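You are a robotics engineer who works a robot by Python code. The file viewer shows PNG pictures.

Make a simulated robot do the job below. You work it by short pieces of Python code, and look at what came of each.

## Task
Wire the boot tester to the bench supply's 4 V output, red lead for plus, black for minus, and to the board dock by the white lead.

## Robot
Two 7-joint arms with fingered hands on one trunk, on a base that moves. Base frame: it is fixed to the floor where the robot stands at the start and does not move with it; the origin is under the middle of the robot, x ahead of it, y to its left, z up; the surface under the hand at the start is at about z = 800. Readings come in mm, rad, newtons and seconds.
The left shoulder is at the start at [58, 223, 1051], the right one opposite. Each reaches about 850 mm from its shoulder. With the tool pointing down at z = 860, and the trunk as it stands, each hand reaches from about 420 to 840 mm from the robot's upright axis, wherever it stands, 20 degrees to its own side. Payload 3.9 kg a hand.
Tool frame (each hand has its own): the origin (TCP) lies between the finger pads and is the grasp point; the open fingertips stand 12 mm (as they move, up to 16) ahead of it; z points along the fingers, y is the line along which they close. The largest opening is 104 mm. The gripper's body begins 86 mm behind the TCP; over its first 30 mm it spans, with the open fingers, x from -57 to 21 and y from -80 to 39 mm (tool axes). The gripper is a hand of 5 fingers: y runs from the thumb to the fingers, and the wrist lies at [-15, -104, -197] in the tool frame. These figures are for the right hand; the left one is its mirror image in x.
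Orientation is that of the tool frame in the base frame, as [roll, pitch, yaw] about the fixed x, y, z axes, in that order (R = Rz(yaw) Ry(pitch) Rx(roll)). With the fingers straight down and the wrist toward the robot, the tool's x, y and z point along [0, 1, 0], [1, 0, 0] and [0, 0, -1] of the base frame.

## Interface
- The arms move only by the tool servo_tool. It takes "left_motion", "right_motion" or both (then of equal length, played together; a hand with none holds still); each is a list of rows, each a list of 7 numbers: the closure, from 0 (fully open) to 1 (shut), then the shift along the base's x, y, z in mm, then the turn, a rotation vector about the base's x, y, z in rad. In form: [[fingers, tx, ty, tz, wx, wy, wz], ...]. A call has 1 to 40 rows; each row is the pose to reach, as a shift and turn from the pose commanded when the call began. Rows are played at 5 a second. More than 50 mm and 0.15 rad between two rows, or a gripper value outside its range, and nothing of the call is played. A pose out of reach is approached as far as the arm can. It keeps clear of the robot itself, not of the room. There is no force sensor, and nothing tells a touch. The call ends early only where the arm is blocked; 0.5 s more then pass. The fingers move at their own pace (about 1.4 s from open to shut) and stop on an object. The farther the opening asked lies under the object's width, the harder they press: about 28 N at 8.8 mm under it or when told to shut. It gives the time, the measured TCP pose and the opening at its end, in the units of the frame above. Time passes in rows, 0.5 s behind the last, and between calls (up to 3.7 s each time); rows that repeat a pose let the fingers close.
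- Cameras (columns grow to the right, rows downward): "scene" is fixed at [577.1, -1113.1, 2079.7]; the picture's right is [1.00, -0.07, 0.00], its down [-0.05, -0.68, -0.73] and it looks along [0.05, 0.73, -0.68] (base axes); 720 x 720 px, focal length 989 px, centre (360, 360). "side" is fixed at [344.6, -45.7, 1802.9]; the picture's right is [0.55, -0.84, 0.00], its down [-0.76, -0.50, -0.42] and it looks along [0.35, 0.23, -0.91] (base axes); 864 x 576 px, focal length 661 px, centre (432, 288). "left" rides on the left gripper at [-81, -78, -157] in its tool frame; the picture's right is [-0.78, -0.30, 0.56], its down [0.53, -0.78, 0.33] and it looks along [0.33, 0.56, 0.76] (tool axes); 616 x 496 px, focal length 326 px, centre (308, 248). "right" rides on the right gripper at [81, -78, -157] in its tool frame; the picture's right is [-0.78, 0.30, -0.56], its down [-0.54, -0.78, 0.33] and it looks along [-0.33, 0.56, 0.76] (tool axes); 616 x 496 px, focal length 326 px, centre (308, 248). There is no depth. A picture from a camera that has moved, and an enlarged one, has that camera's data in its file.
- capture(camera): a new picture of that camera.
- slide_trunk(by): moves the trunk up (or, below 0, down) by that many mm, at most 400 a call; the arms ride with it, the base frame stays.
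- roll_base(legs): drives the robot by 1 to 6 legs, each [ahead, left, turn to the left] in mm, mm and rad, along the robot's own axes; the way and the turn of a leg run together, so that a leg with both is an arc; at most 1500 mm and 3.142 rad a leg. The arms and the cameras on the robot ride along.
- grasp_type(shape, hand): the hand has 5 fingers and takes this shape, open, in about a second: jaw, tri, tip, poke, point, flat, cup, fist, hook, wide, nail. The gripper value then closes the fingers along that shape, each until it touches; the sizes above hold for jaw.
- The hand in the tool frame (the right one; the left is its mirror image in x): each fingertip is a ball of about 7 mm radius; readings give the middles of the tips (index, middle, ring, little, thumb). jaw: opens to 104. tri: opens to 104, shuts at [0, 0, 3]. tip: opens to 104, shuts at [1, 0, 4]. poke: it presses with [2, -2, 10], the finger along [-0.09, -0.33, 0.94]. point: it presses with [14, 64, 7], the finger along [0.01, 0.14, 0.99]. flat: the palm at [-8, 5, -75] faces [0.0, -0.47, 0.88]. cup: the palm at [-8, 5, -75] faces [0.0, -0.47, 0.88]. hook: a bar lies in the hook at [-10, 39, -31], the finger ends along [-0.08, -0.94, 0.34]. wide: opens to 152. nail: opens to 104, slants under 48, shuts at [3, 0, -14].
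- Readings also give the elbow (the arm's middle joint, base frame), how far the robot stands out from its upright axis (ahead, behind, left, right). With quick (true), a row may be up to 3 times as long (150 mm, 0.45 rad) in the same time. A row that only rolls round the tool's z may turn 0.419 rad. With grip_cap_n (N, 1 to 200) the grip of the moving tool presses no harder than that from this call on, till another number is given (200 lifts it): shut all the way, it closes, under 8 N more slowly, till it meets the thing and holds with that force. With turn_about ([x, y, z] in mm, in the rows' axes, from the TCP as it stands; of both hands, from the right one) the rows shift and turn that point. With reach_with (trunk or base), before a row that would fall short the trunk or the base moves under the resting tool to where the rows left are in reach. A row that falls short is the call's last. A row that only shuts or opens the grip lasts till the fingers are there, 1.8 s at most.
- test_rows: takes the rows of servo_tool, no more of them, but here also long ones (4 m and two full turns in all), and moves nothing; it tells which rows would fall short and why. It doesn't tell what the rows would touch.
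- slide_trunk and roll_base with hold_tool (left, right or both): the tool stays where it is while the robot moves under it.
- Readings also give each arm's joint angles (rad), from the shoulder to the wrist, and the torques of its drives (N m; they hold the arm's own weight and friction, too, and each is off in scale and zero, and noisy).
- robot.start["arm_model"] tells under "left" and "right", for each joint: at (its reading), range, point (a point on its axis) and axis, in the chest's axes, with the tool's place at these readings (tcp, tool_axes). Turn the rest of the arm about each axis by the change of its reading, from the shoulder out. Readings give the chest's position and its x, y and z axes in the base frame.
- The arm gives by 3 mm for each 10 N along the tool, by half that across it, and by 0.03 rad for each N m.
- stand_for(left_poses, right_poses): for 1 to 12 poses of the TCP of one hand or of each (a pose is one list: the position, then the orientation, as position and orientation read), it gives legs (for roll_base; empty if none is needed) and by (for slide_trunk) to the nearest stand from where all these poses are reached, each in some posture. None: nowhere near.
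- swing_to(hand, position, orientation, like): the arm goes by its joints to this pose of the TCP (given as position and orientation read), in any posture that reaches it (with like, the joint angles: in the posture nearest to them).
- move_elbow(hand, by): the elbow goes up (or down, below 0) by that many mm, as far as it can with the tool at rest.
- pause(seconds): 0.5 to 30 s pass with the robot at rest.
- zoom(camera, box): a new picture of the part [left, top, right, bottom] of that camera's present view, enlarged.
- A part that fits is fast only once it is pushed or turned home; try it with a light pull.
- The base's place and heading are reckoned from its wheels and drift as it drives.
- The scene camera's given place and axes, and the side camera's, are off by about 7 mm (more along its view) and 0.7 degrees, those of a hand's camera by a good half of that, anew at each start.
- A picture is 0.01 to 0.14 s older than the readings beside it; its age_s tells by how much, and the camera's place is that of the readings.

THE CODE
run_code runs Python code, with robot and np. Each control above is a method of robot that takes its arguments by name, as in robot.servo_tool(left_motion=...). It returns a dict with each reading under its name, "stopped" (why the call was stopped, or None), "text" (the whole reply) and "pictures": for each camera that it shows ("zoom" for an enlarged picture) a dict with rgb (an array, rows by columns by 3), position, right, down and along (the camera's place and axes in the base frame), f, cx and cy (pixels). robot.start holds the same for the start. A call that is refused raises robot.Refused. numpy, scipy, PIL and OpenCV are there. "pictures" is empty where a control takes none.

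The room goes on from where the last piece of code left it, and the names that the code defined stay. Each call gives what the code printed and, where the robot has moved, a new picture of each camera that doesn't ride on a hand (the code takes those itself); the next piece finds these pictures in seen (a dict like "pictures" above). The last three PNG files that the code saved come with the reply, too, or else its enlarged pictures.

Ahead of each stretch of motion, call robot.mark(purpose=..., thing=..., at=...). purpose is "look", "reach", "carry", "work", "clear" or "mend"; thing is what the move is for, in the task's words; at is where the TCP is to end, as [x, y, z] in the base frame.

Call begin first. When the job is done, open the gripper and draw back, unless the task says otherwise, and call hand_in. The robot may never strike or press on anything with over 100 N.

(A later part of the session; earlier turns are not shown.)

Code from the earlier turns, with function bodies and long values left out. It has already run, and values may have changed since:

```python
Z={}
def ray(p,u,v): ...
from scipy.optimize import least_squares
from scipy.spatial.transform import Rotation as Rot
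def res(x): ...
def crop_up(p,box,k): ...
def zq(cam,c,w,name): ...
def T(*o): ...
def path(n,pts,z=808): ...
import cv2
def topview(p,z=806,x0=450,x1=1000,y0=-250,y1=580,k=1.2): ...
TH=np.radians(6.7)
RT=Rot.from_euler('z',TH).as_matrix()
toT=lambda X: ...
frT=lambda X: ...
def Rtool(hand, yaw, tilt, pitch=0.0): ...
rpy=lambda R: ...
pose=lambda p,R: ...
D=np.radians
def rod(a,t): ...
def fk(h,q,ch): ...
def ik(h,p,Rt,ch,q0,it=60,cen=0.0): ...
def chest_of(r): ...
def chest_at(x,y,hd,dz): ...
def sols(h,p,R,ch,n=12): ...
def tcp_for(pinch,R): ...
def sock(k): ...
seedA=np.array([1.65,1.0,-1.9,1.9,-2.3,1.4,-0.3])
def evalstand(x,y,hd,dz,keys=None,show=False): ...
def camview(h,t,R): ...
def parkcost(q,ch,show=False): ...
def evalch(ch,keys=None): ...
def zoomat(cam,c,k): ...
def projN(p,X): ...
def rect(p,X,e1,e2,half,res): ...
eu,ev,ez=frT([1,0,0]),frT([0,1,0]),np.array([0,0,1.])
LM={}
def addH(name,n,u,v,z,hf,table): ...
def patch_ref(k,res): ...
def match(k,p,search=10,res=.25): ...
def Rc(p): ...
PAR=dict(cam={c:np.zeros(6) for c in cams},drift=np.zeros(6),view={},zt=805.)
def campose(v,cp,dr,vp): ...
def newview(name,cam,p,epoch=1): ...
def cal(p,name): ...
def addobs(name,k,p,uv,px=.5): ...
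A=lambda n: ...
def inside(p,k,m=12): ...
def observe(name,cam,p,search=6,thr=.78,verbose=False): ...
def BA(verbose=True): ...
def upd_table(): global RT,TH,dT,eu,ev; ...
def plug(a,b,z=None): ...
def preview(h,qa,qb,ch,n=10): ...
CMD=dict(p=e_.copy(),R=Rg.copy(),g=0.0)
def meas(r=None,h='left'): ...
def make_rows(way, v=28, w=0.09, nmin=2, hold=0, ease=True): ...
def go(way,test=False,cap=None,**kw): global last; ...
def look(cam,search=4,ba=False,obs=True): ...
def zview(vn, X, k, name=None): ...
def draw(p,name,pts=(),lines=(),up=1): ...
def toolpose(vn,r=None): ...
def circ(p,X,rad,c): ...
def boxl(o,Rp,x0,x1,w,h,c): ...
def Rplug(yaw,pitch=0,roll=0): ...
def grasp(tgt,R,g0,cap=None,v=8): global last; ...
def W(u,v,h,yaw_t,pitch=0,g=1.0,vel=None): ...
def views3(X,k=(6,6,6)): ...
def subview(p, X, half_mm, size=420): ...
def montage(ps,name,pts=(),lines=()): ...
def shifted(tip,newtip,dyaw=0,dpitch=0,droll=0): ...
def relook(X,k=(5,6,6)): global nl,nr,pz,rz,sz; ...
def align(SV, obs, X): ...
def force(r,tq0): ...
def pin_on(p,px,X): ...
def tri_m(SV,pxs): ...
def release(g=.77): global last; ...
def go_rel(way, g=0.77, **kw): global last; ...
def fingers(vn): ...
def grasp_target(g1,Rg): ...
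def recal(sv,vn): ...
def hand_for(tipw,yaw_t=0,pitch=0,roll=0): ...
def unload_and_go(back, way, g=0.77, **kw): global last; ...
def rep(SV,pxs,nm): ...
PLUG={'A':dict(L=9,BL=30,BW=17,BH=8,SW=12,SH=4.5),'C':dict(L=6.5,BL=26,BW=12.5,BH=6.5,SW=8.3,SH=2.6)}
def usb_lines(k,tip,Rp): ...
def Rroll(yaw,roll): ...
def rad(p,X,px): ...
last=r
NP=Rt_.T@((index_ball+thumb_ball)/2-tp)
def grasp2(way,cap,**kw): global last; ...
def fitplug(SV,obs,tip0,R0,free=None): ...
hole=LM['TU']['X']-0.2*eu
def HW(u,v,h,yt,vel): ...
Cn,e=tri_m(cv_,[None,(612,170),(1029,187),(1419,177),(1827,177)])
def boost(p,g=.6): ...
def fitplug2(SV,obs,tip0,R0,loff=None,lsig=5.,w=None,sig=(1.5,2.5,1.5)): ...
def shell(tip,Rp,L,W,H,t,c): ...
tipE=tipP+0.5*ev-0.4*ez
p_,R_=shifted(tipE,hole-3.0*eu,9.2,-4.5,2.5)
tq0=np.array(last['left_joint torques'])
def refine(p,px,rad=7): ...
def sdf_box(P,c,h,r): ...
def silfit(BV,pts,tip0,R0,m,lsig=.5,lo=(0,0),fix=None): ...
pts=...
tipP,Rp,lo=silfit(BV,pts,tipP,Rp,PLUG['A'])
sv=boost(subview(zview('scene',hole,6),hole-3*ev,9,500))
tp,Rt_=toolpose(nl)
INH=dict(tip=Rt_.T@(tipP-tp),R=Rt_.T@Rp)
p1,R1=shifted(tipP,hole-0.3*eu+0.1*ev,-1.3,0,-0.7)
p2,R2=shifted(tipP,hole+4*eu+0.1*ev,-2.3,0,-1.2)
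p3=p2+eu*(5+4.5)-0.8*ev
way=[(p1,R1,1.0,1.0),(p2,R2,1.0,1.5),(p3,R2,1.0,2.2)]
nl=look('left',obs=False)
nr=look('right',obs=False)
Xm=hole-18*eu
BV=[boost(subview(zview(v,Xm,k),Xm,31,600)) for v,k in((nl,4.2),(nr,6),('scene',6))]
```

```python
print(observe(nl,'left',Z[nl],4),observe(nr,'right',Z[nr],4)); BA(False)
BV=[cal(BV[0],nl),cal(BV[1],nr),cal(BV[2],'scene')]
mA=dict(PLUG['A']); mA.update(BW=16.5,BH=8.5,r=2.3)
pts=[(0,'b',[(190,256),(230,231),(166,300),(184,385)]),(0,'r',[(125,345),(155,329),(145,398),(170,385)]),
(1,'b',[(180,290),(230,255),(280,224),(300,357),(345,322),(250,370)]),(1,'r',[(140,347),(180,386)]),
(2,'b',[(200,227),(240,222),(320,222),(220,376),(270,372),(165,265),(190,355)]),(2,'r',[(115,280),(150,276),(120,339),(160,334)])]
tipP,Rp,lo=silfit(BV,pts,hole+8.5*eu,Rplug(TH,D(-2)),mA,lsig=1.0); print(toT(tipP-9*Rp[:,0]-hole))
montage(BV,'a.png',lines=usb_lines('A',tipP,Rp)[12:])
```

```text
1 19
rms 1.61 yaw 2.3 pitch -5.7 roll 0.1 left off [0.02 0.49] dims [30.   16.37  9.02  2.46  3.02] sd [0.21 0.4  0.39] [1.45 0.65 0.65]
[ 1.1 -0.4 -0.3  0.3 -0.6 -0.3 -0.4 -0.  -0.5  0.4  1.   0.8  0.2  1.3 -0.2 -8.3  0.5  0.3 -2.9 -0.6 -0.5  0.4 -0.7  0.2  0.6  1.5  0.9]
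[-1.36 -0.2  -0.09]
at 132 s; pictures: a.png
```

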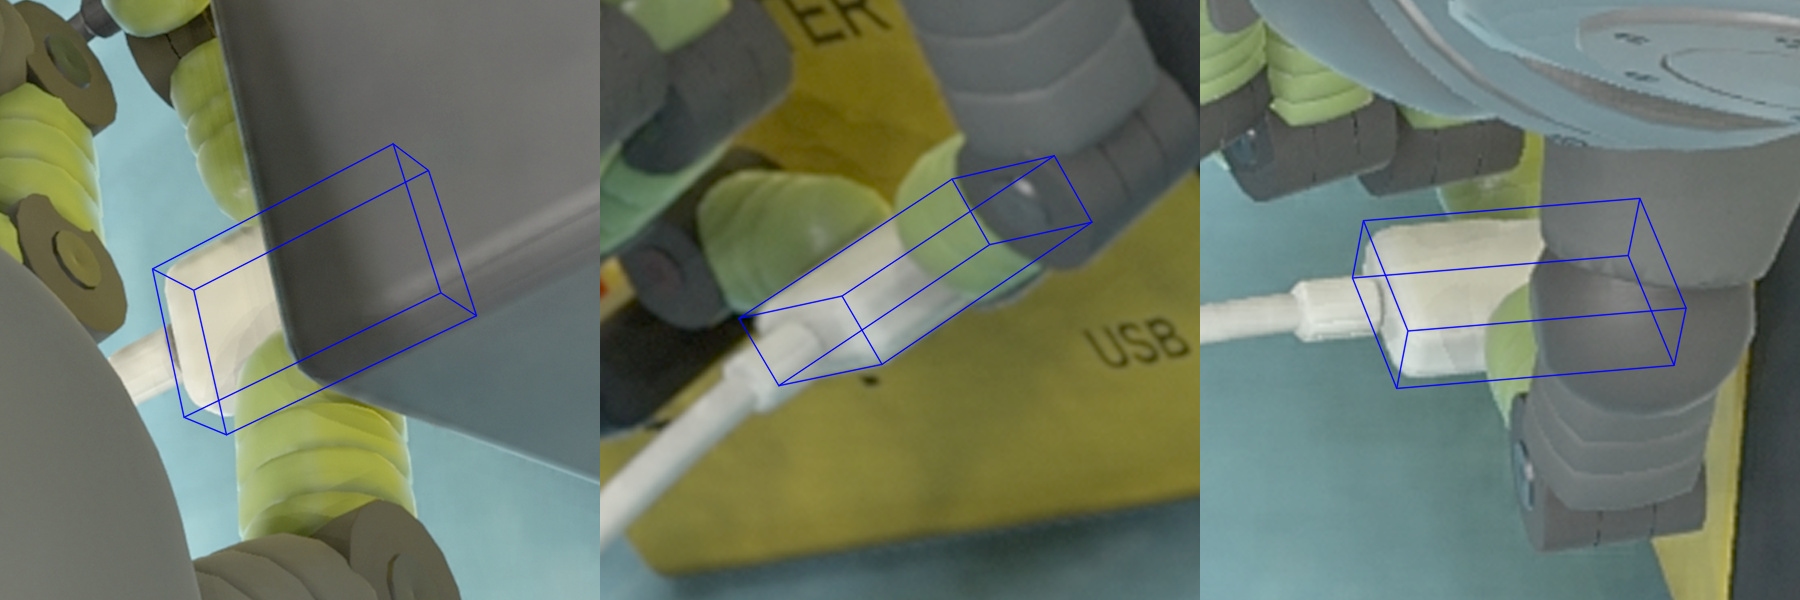

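```python
p_,R_=shifted(hole,hole+3.0*eu+0.4*ev-1.0*ez,0,4.0,0)
way=[(p_,R_,1.0,1.0)]
go(way,test=True,hold=1,nmin=4); go(way,hold=1,nmin=4); print(force(last,tq0))
nl=look('left'); nr=look('right'); BA(False)
BV=[boost(subview(zview(v,Xm,k),Xm,31,600)) for v,k in((nl,4.2),(nr,6),('scene',6))]
montage(BV,'a.png',lines=usb_lines('A',hole+9*eu,Rplug(TH))[12:]+[(hole,hole-60*eu,(0,255,0))]); montage(BV,'b.png')
```

```text
7 rows: every row is in reach
left fingertips at the last pose, as now bent (base frame): [[815.0, 205.0, 844.0], [803.0, 186.0, 888.0], [787.0, 179.0, 894.0], [775.0, 176.0, 899.0], [818.0, 178.0, 845.0]]
7 rows; t 133.3 stopped None | pos [807.6 192.8 831.3] err(table) [-5.12  0.73  0.86] rot err deg [ 0.12 -0.07 -0.09] open 10.8
  q [1.433, 0.26, -1.688, 0.63, -2.197, 1.581, -1.098] elbow [ 525.   50. 1094.] tips [-5.9, 12.0, -13.6] [-4.0, -15.2, -15.2] tq [22.39, -1.52, 2.83, 0.8, -1.52, -1.97, 0.22]
(array([10.32,  0.5 , -0.77]), array([ 0.13,  0.54, -0.08,  0.38,  0.  , -0.01, -0.02]))
Lv65 landmarks 1
Rv66 landmarks 18
at 133 s; pictures: scene, side, a.png, b.png
```

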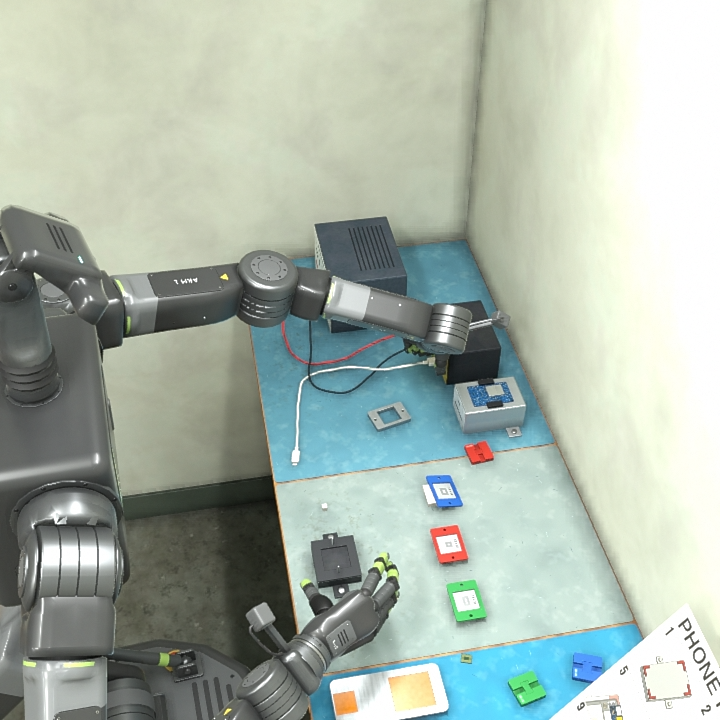

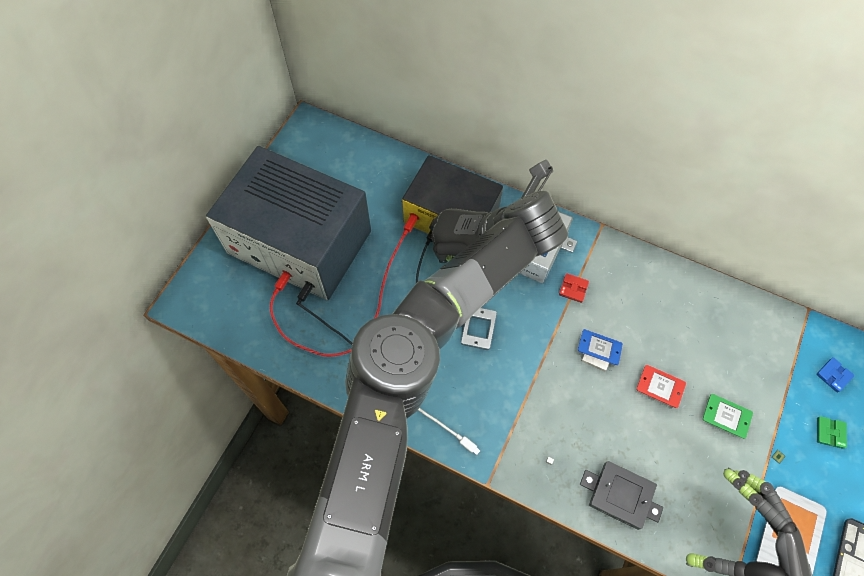

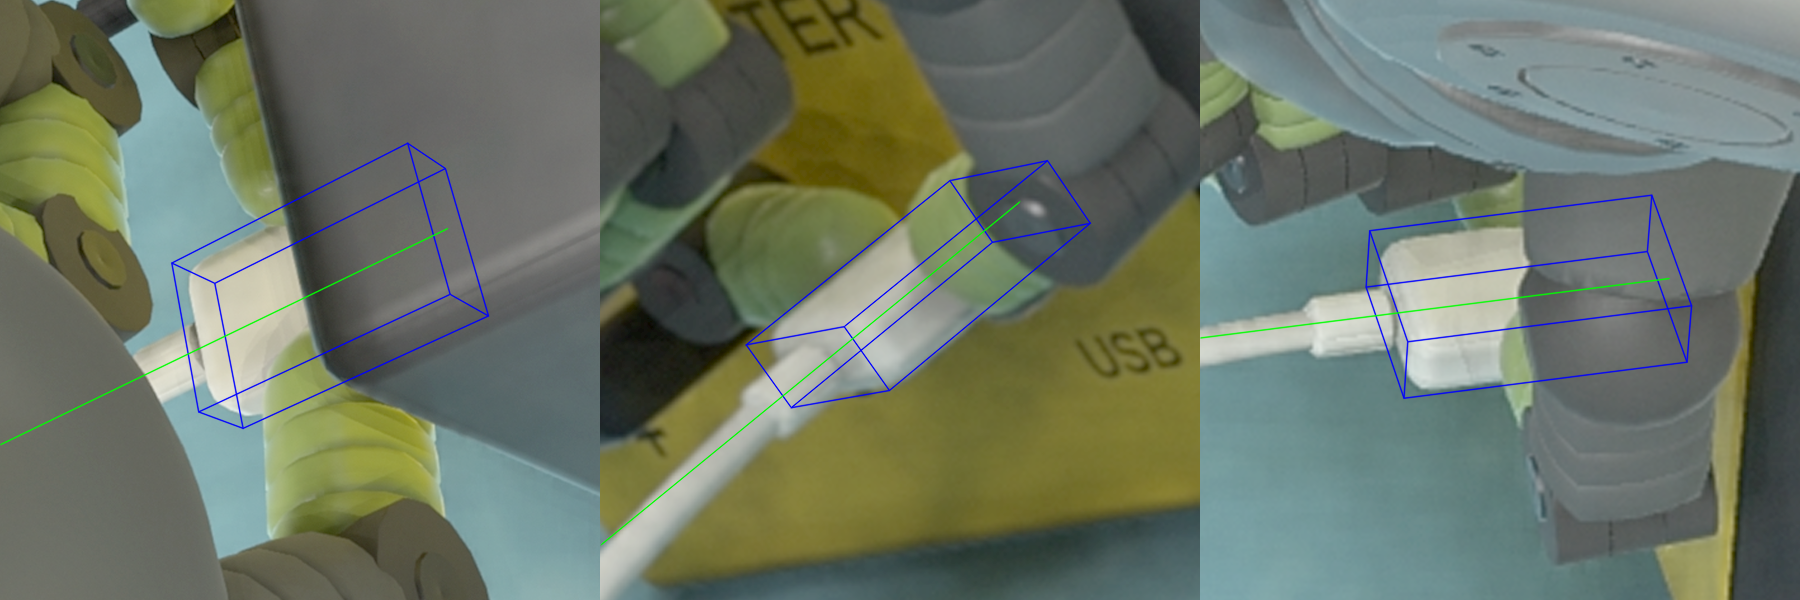

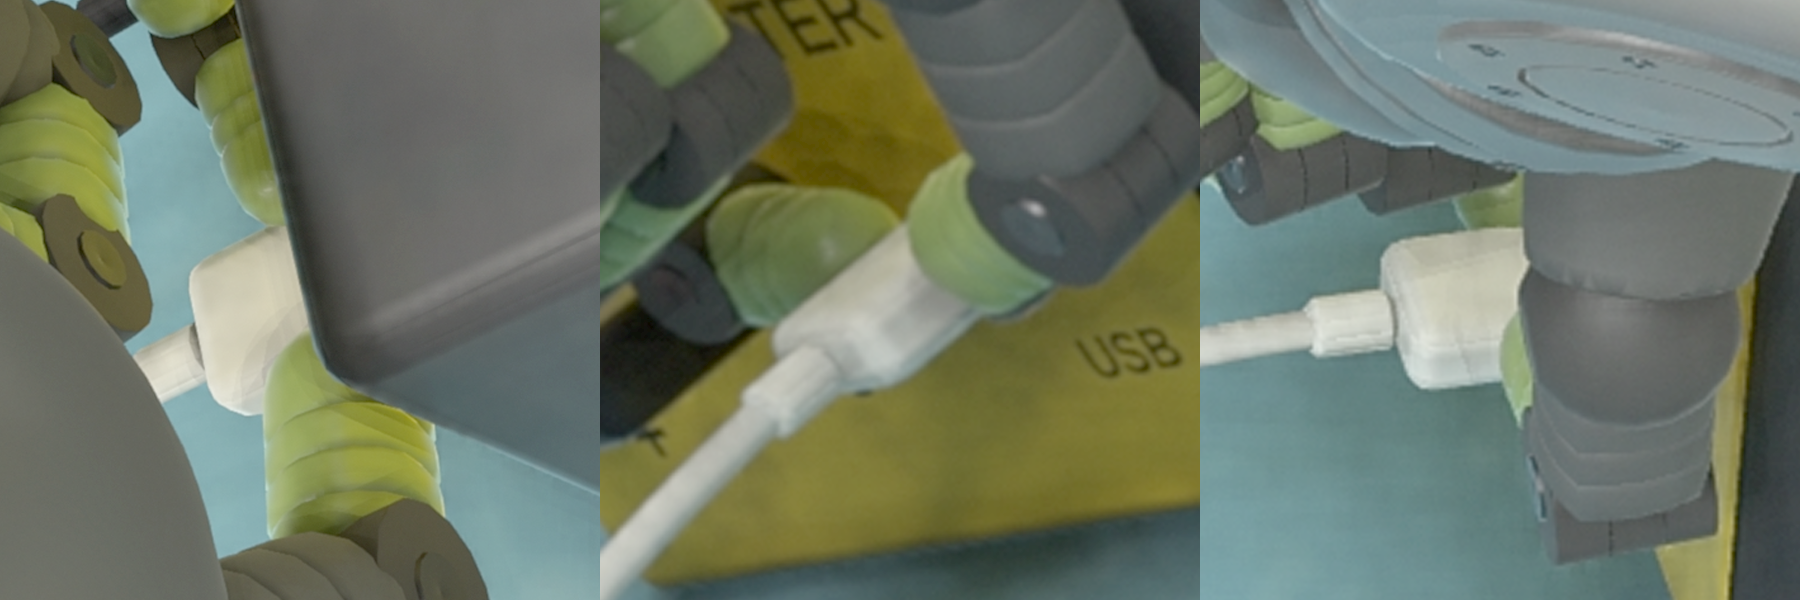

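```python
upd_table(); ZT=PAR['zt']
X=frT([546,-48,ZT+4]); SC=[subview(p,X,32,520) for p in(zview('side',X,6),zview('scene',X,6),zview(nr,X,6))]; montage(SC,'a.png')
draw(zview('scene',frT([680,60,ZT]),3),'b.png')
```

```text
at 133 s; pictures: a.png, b.png
```

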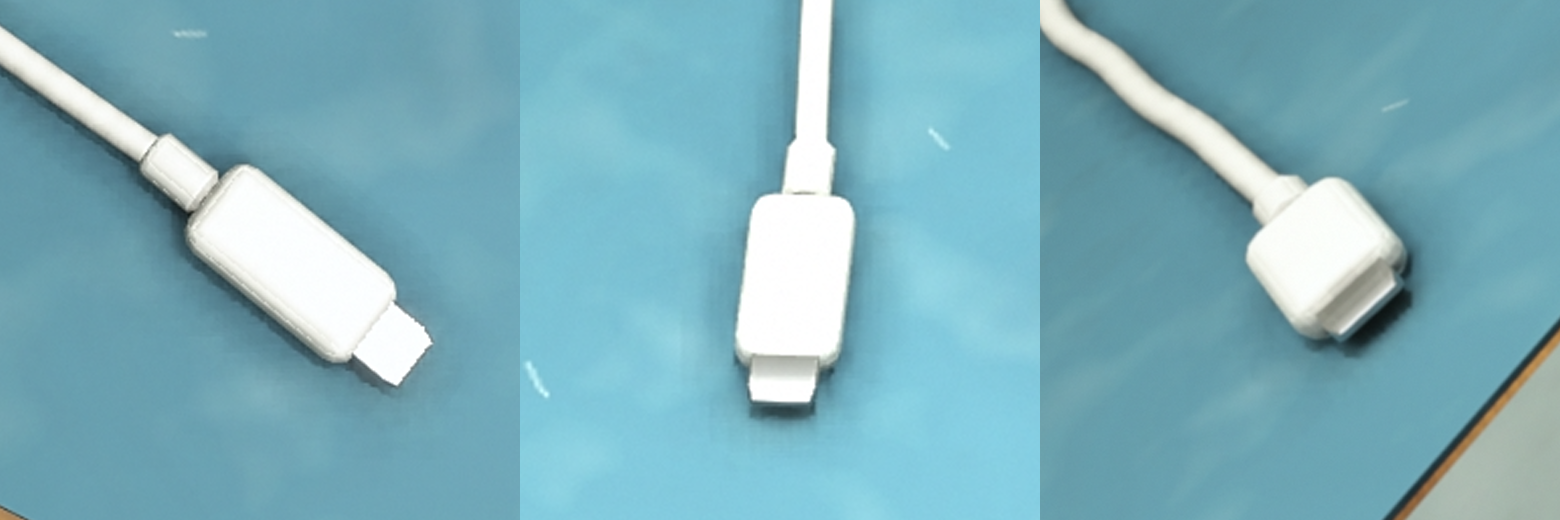

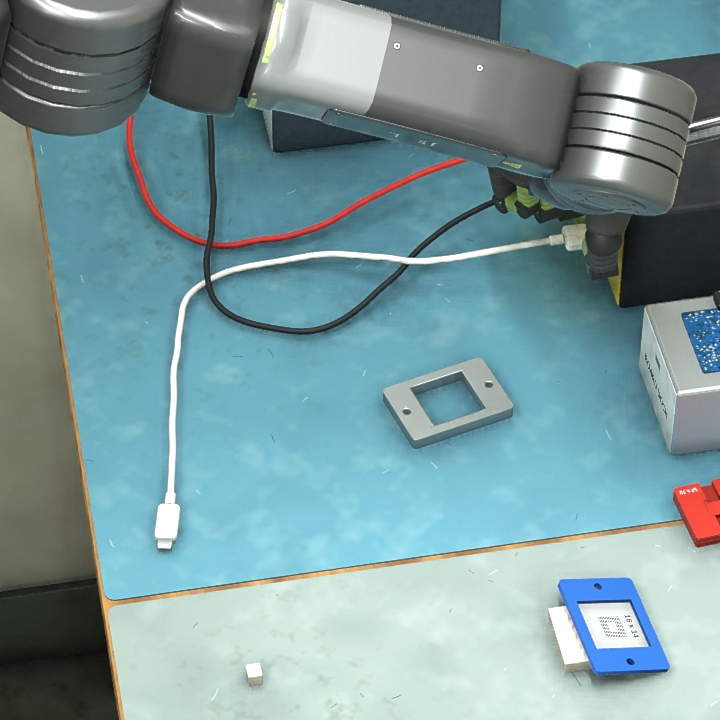

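```python
c1=rep(SC,[(432,340),(812,403),(1403,283)],'C tip +u'); c2=rep(SC,[(399,385),(752,402),(1342,340)],'C tip -u'); c5=rep(SC,[(150,152),(812,143),(1270,197)],'C relief')
tC=(c1+c2)/2; d=tC-c5; yC=np.arctan2(d[1],d[0]); tC[2]=ZT+3.25; print(toT(tC),np.degrees(yC-TH))
ch=chest_of(last); tn=D(4)
for nm,p,yw in[('wC',tC+[0,22,4],yC),('DU',LM['DU']['X']-9*eu+5*ez,TH),('DU+9',LM['DU']['X']-9*eu+5*ez,TH+D(9))]:
    R=Rtool('left',yw,tn); q,e,mg,P=ik('left',p-R@NP,R,ch,seedA,cen=.5); print(nm,q,round(e,1),round(mg,2),toT(P[3]).round())
d1=np.array([np.cos(yC),np.sin(yC),0]); g1=tC-d1*(6.5+16); g1[2]=ZT+8.3; Rn=Rtool('left',yC,tn); gt=toT(g1); yt=np.degrees(yC-TH)
def WN(u,v,h,yaw_t,g,vel=None,tilt=tn):
    R=Rtool('left',TH+D(yaw_t),tilt); w=(frT([u,v,ZT+h])-R@NP,R,g); return w if vel is None else w+(vel,)
back=-6.5*eu+0.6*ev+0.5*ez
robot.mark(purpose='reach',thing='white lead, small plug',at=[float(v) for v in g1-Rn@NP])
way=[(CMD['p']+back+[0,0,26]-3*eu-1*ev,CMD['R'],.82,10),WN(770,75,100,-10,.8,20),WN(640,0,90,-65,.8,26),WN(gt[0]+4,gt[1]+3,48,yt,.8,22),WN(gt[0],gt[1],26,yt,.8,11)]
unload_and_go(back,way,g=.82,w=.11)
nl=look('left'); nr=look('right'); BA(False)
X=g1+[0,0,6]
SV=[subview(zview(v,X,k),X,40,600) for v,k in((nl,3.5),(nr,5),('scene',6))]; montage(SV,'a.png',lines=usb_lines('C',tC,Rplug(yC))[:12])
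Xm=hole-12*eu; montage([subview(zview(v,Xm,6),Xm,28,520) for v in(nr,'scene','side')],'b.png')
```

```text
C tip +u [546.85 -71.01   3.21] [0.1, 0.1, 0.2]
C tip -u [539.63 -69.62   3.34] [0.3, 0.0, 0.3]
C relief [552.03 -30.16   4.56] [0.2, 0.4, 0.2]
[543.24 -70.31 803.97] -102.35513364261736
wC [ 0.66  1.13 -1.18  2.3  -2.68  1.   -2.12] 0.0 0.18 [ 285.  254. 1035.]
DU [ 1.49  0.09 -1.88  0.64 -1.98  1.55 -0.99] 0.0 0.45 [ 535.   -5. 1112.]
DU+9 [ 1.45 -0.05 -1.84  0.36 -1.98  1.59 -1.  ] 0.1 0.32 [ 535.  -49. 1099.]
every row is in reach
29 rows; t 140.8 stopped None | pos [548.8  14.5 810.8] err(table) [-1.32 -0.79 -0.41] rot [ 0.11  0.02 -0.02] open 21.1 q [1.393, 1.141, -1.95, 2.339, -2.719, 0.913, -1.792] elbow [ 340.  260. 1116.]
Lv67 landmarks 13
Rv68 landmarks 12
at 141 s; pictures: scene, side, a.png, b.png
```

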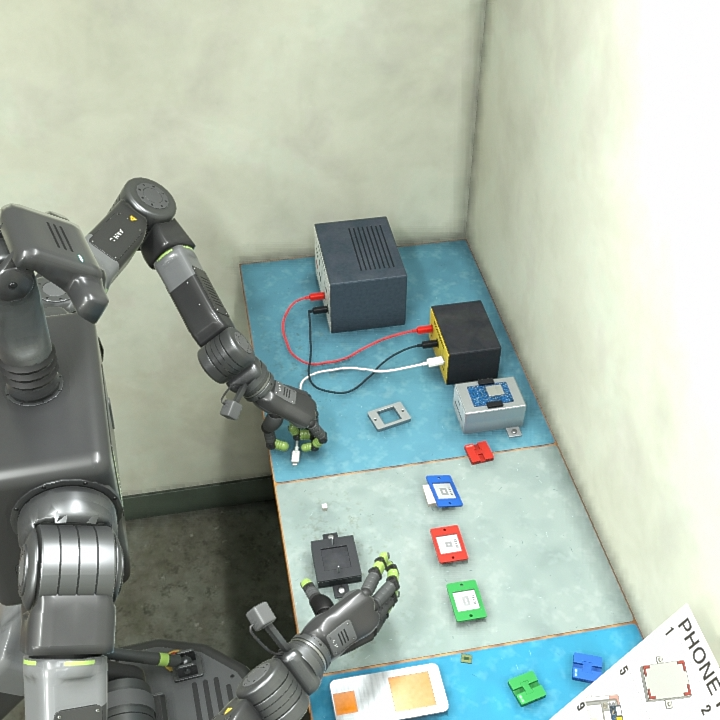

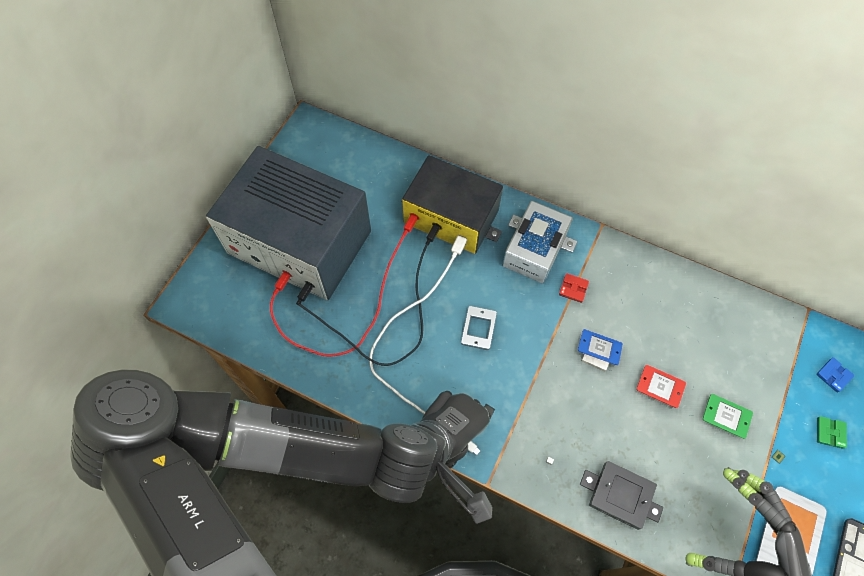

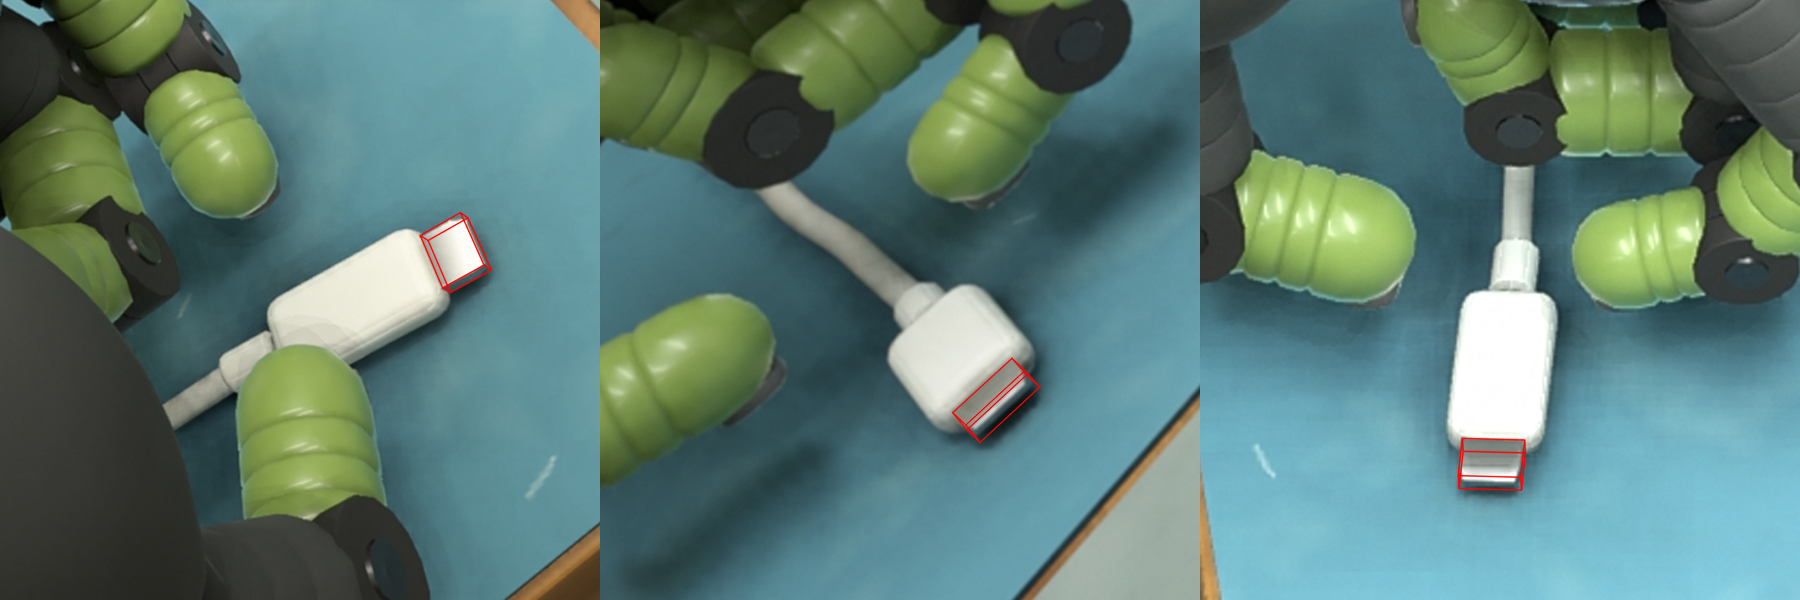

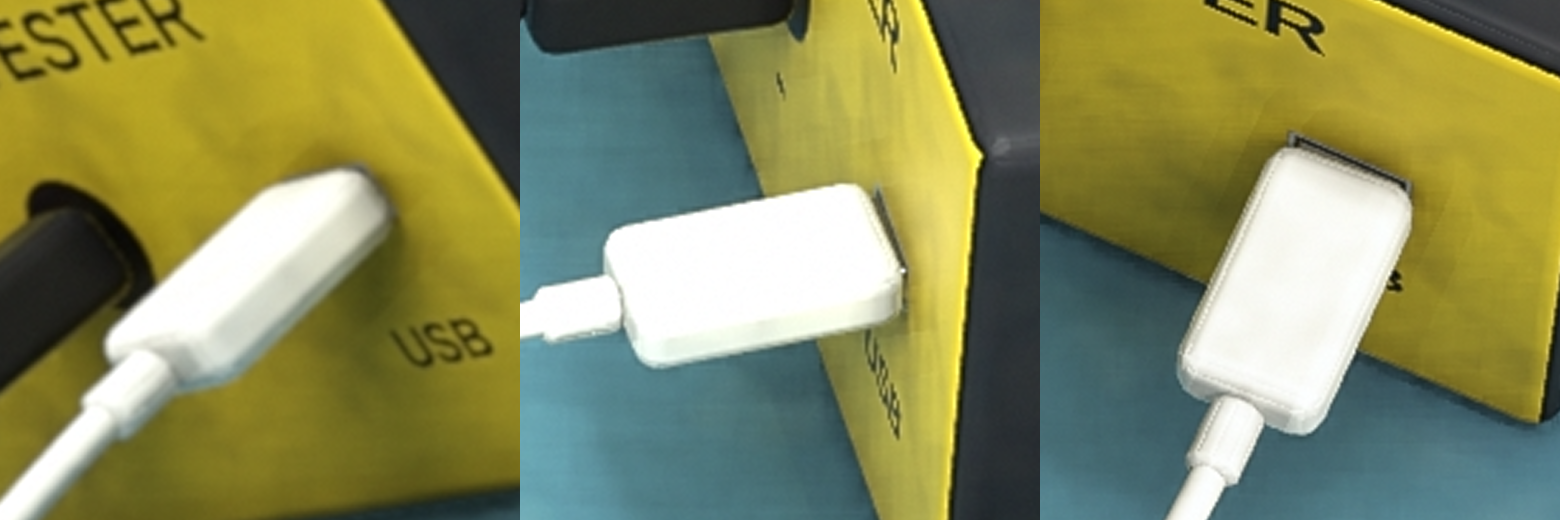

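```python
SVc=SV
BV=[subview(zview(v,Xm,6),Xm,28,800) for v in('side',nr,'scene')]
k=800/520; sc_=lambda L,o:[((x-o)*k,y*k) for x,y in L]
pts=[(0,'b',sc_([(1255,190),(1230,241),(1200,305),(1185,338),(1403,245),(1370,315),(1335,395),(1215,403),(1278,430),(1320,156),(1370,175)],1040)),(0,'r',sc_([(1207,420),(1196,443),(1252,440),(1243,460)],1040)),
(1,'b',sc_([(130,310),(190,254),(255,194),(260,350),(320,293),(375,243),(200,390)],0)),(1,'r',sc_([(100,384),(120,364),(145,420),(160,403)],0)),
(2,'b',sc_([(650,219),(740,201),(820,187),(690,360),(780,342),(870,324),(607,262),(630,340),(878,222),(888,245)],520)),(2,'r',sc_([(560,285),(595,278),(565,338),(600,332)],520))]
tipP,Rp,lo=silfit(BV,pts,hole+8.5*eu,Rplug(TH,D(3)),mA,lsig=.1); print(toT(tipP-9*Rp[:,0]-hole))
montage([boost(subview(zview(v,hole,6),hole-1*eu,12,520),1.3) for v in('side',nr,'scene')],'a.png')
montage([subview(p,Xm,28,520) for p in BV],'b.png',lines=usb_lines('A',tipP,Rp)[12:]+boxl(hole,Rplug(TH),0,0,13.3,5.7,(0,255,0)))
```

```text
rms 1.37 yaw 3.2 pitch 1.8 roll 0.6 left off [-0.24 -0.04] dims [29.99 16.85  8.79  2.84  2.84] sd [0.09 0.16 0.18] [1.32 0.31 0.2 ]
[ 0.6 -4.6  2.   1.8  0.2  0.2 -0.2 -1.1  1.1 -0.4  0.6 -1.  -1.2  0.6  0.4  0.6  0.1  0.5  0.6  0.1  0.2  1.7  0.3 -0.1  2.4  2.1 -0.8 -0.8 -0.5  0.2  0.4
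 -3.8 -0.3 -0.1 -0.2 -0.   0.8  0.8 -2.6 -2.6]
[-0.15  0.12 -0.57]
at 141 s; pictures: a.png, b.png
```

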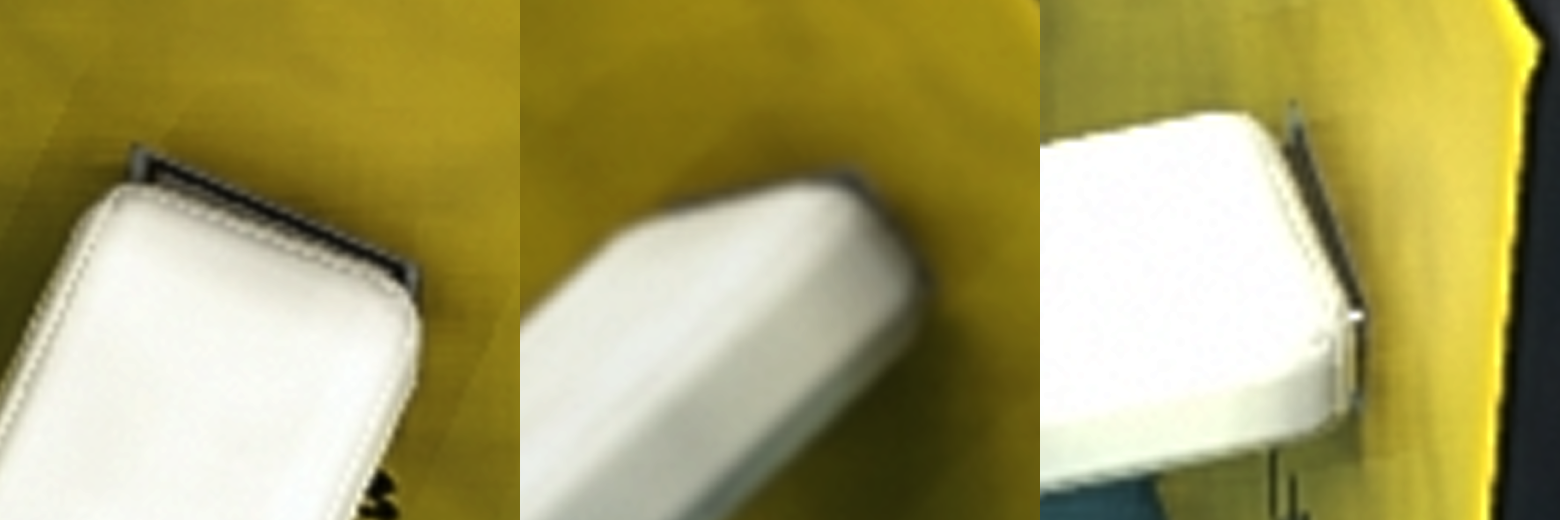

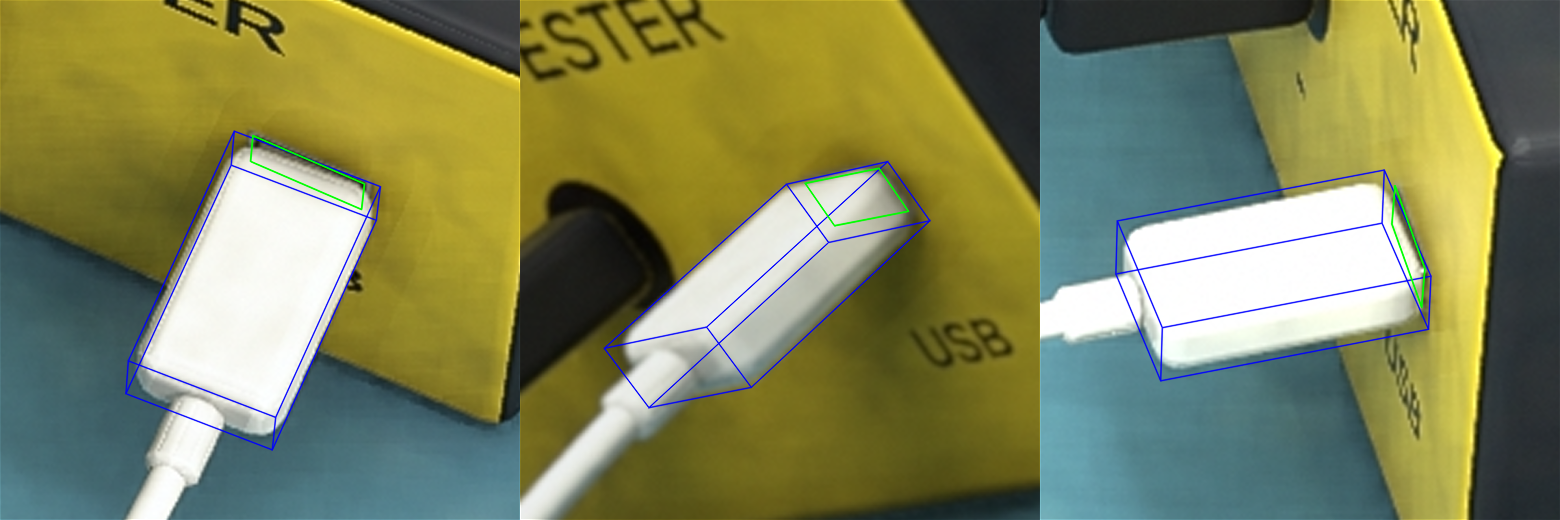

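```python
SV=SVc; tp,Rt_=toolpose(nl); ZT=PAR['zt']
ib=rep(SV,[(225,168),(960,150),(1622,255)],'index'); tb=rep(SV,[(305,410),(715,352),(1357,243)],'thumb'); print(Rt_.T@((ib+tb)/2-tp),NP,tp-CMD['p'])
off=tp-CMD['p']; tgt=g1-Rn@NP-off*.7-[0,0,.1]
grasp2([(tgt,Rn,.8,5)],5)
nl=look('left',obs=False)
X=g1+d1*4-4*ez
SV=[subview(zview(v,X,k),X,28,560) for v,k in((nl,4.5),(nr,6),('scene',6))]; montage(SV,'a.png',lines=usb_lines('C',tC,Rplug(yC))[:12])
```

```text
index [563.95 -52.94  25.47] [0.3, 0.5, 0.4]
thumb [530.54 -45.02  25.79] [0.5, 1.2, 0.7]
[ -2.81   0.55 -15.25] [ -3.22   0.21 -15.33] [-1.1  -1.06 -0.22]
9 rows; t 143.8 None pos [551.8  15.2 794.1] err [ 1.   -0.97  0.54] open 8.5 tips [-4.2, 10.6, -13.5] [-2.6, -13.1, -14.6] tq [8.65, 1.61, 3.92, 3.59, -0.26, -0.38, -0.14]
at 144 s; pictures: scene, side, a.png
```

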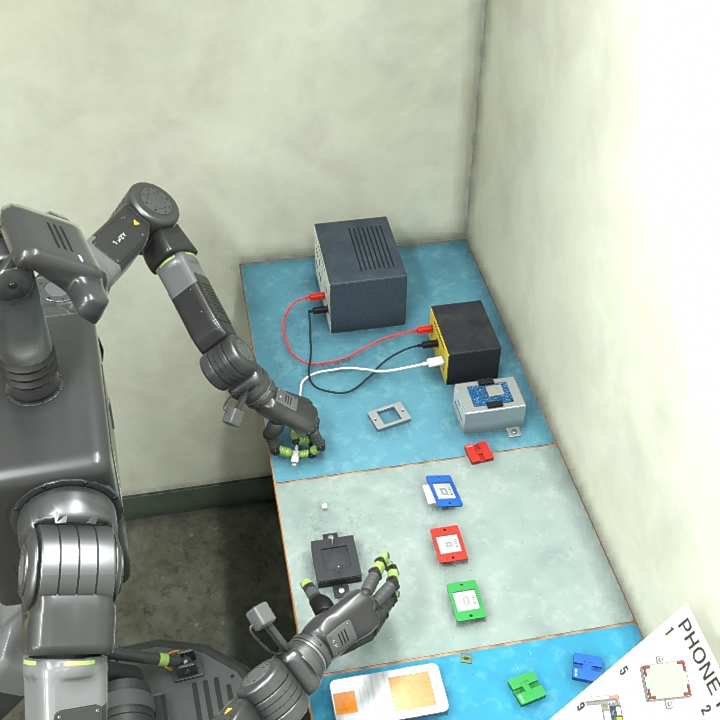

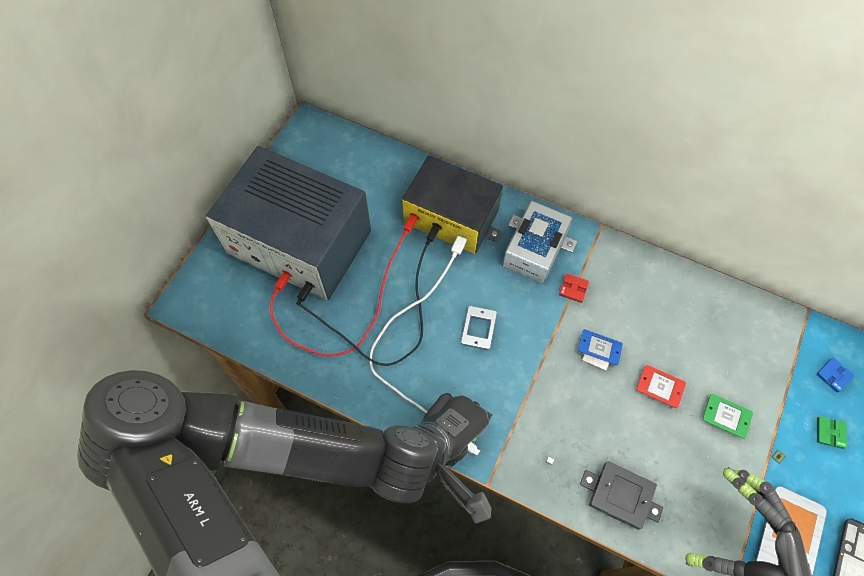

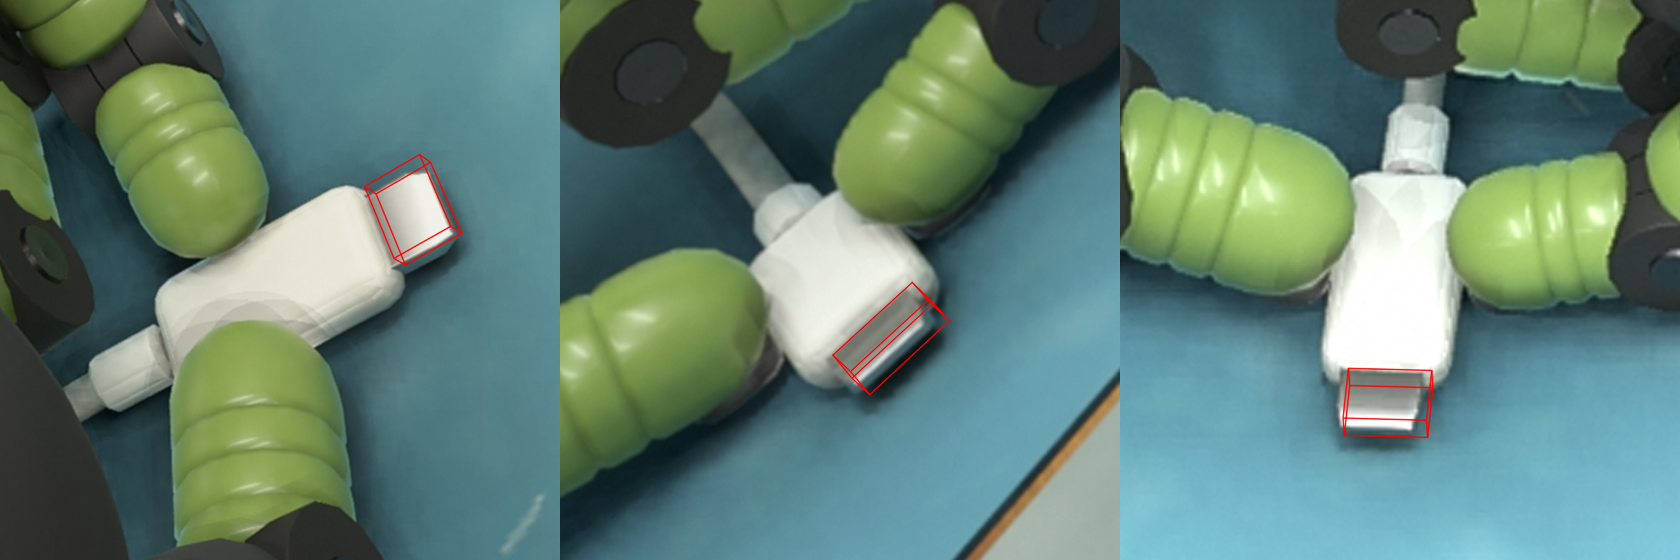

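```python
hole=LM['DU']['X']-0.2*eu
robot.mark(purpose='carry',thing='white lead, small plug, to the board dock socket',at=[float(v) for v in hole-19*eu+[0,0,-10]])
go([(CMD['p']+[0,0,5],Rn,1.0,2.5)],cap=14,hold=2)
nl=look('left'); nr=look('right'); BA(False)
X=g1+d1*2+1*ez
BV=[subview(zview(v,X,k),X,28,600) for v,k in((nl,4.5),(nr,6),('scene',6))]; montage(BV,'a.png')
```

```text
5 rows; t 145.0 stopped None | pos [550.7  14.3 799.2] err(table) [-0.31 -1.85  0.64] rot err deg [ 0.11  0.02 -0.02] open 7.0
  q [1.358, 1.129, -1.95, 2.311, -2.756, 0.897, -1.777] elbow [ 340.  259. 1110.] tips [-3.2, 9.4, -13.7] [-2.6, -13.1, -14.6] tq [8.87, 1.14, 4.36, 3.42, -0.46, -0.33, -0.1]
Lv70 landmarks 13
Rv71 landmarks 12
at 145 s; pictures: scene, side, a.png
```

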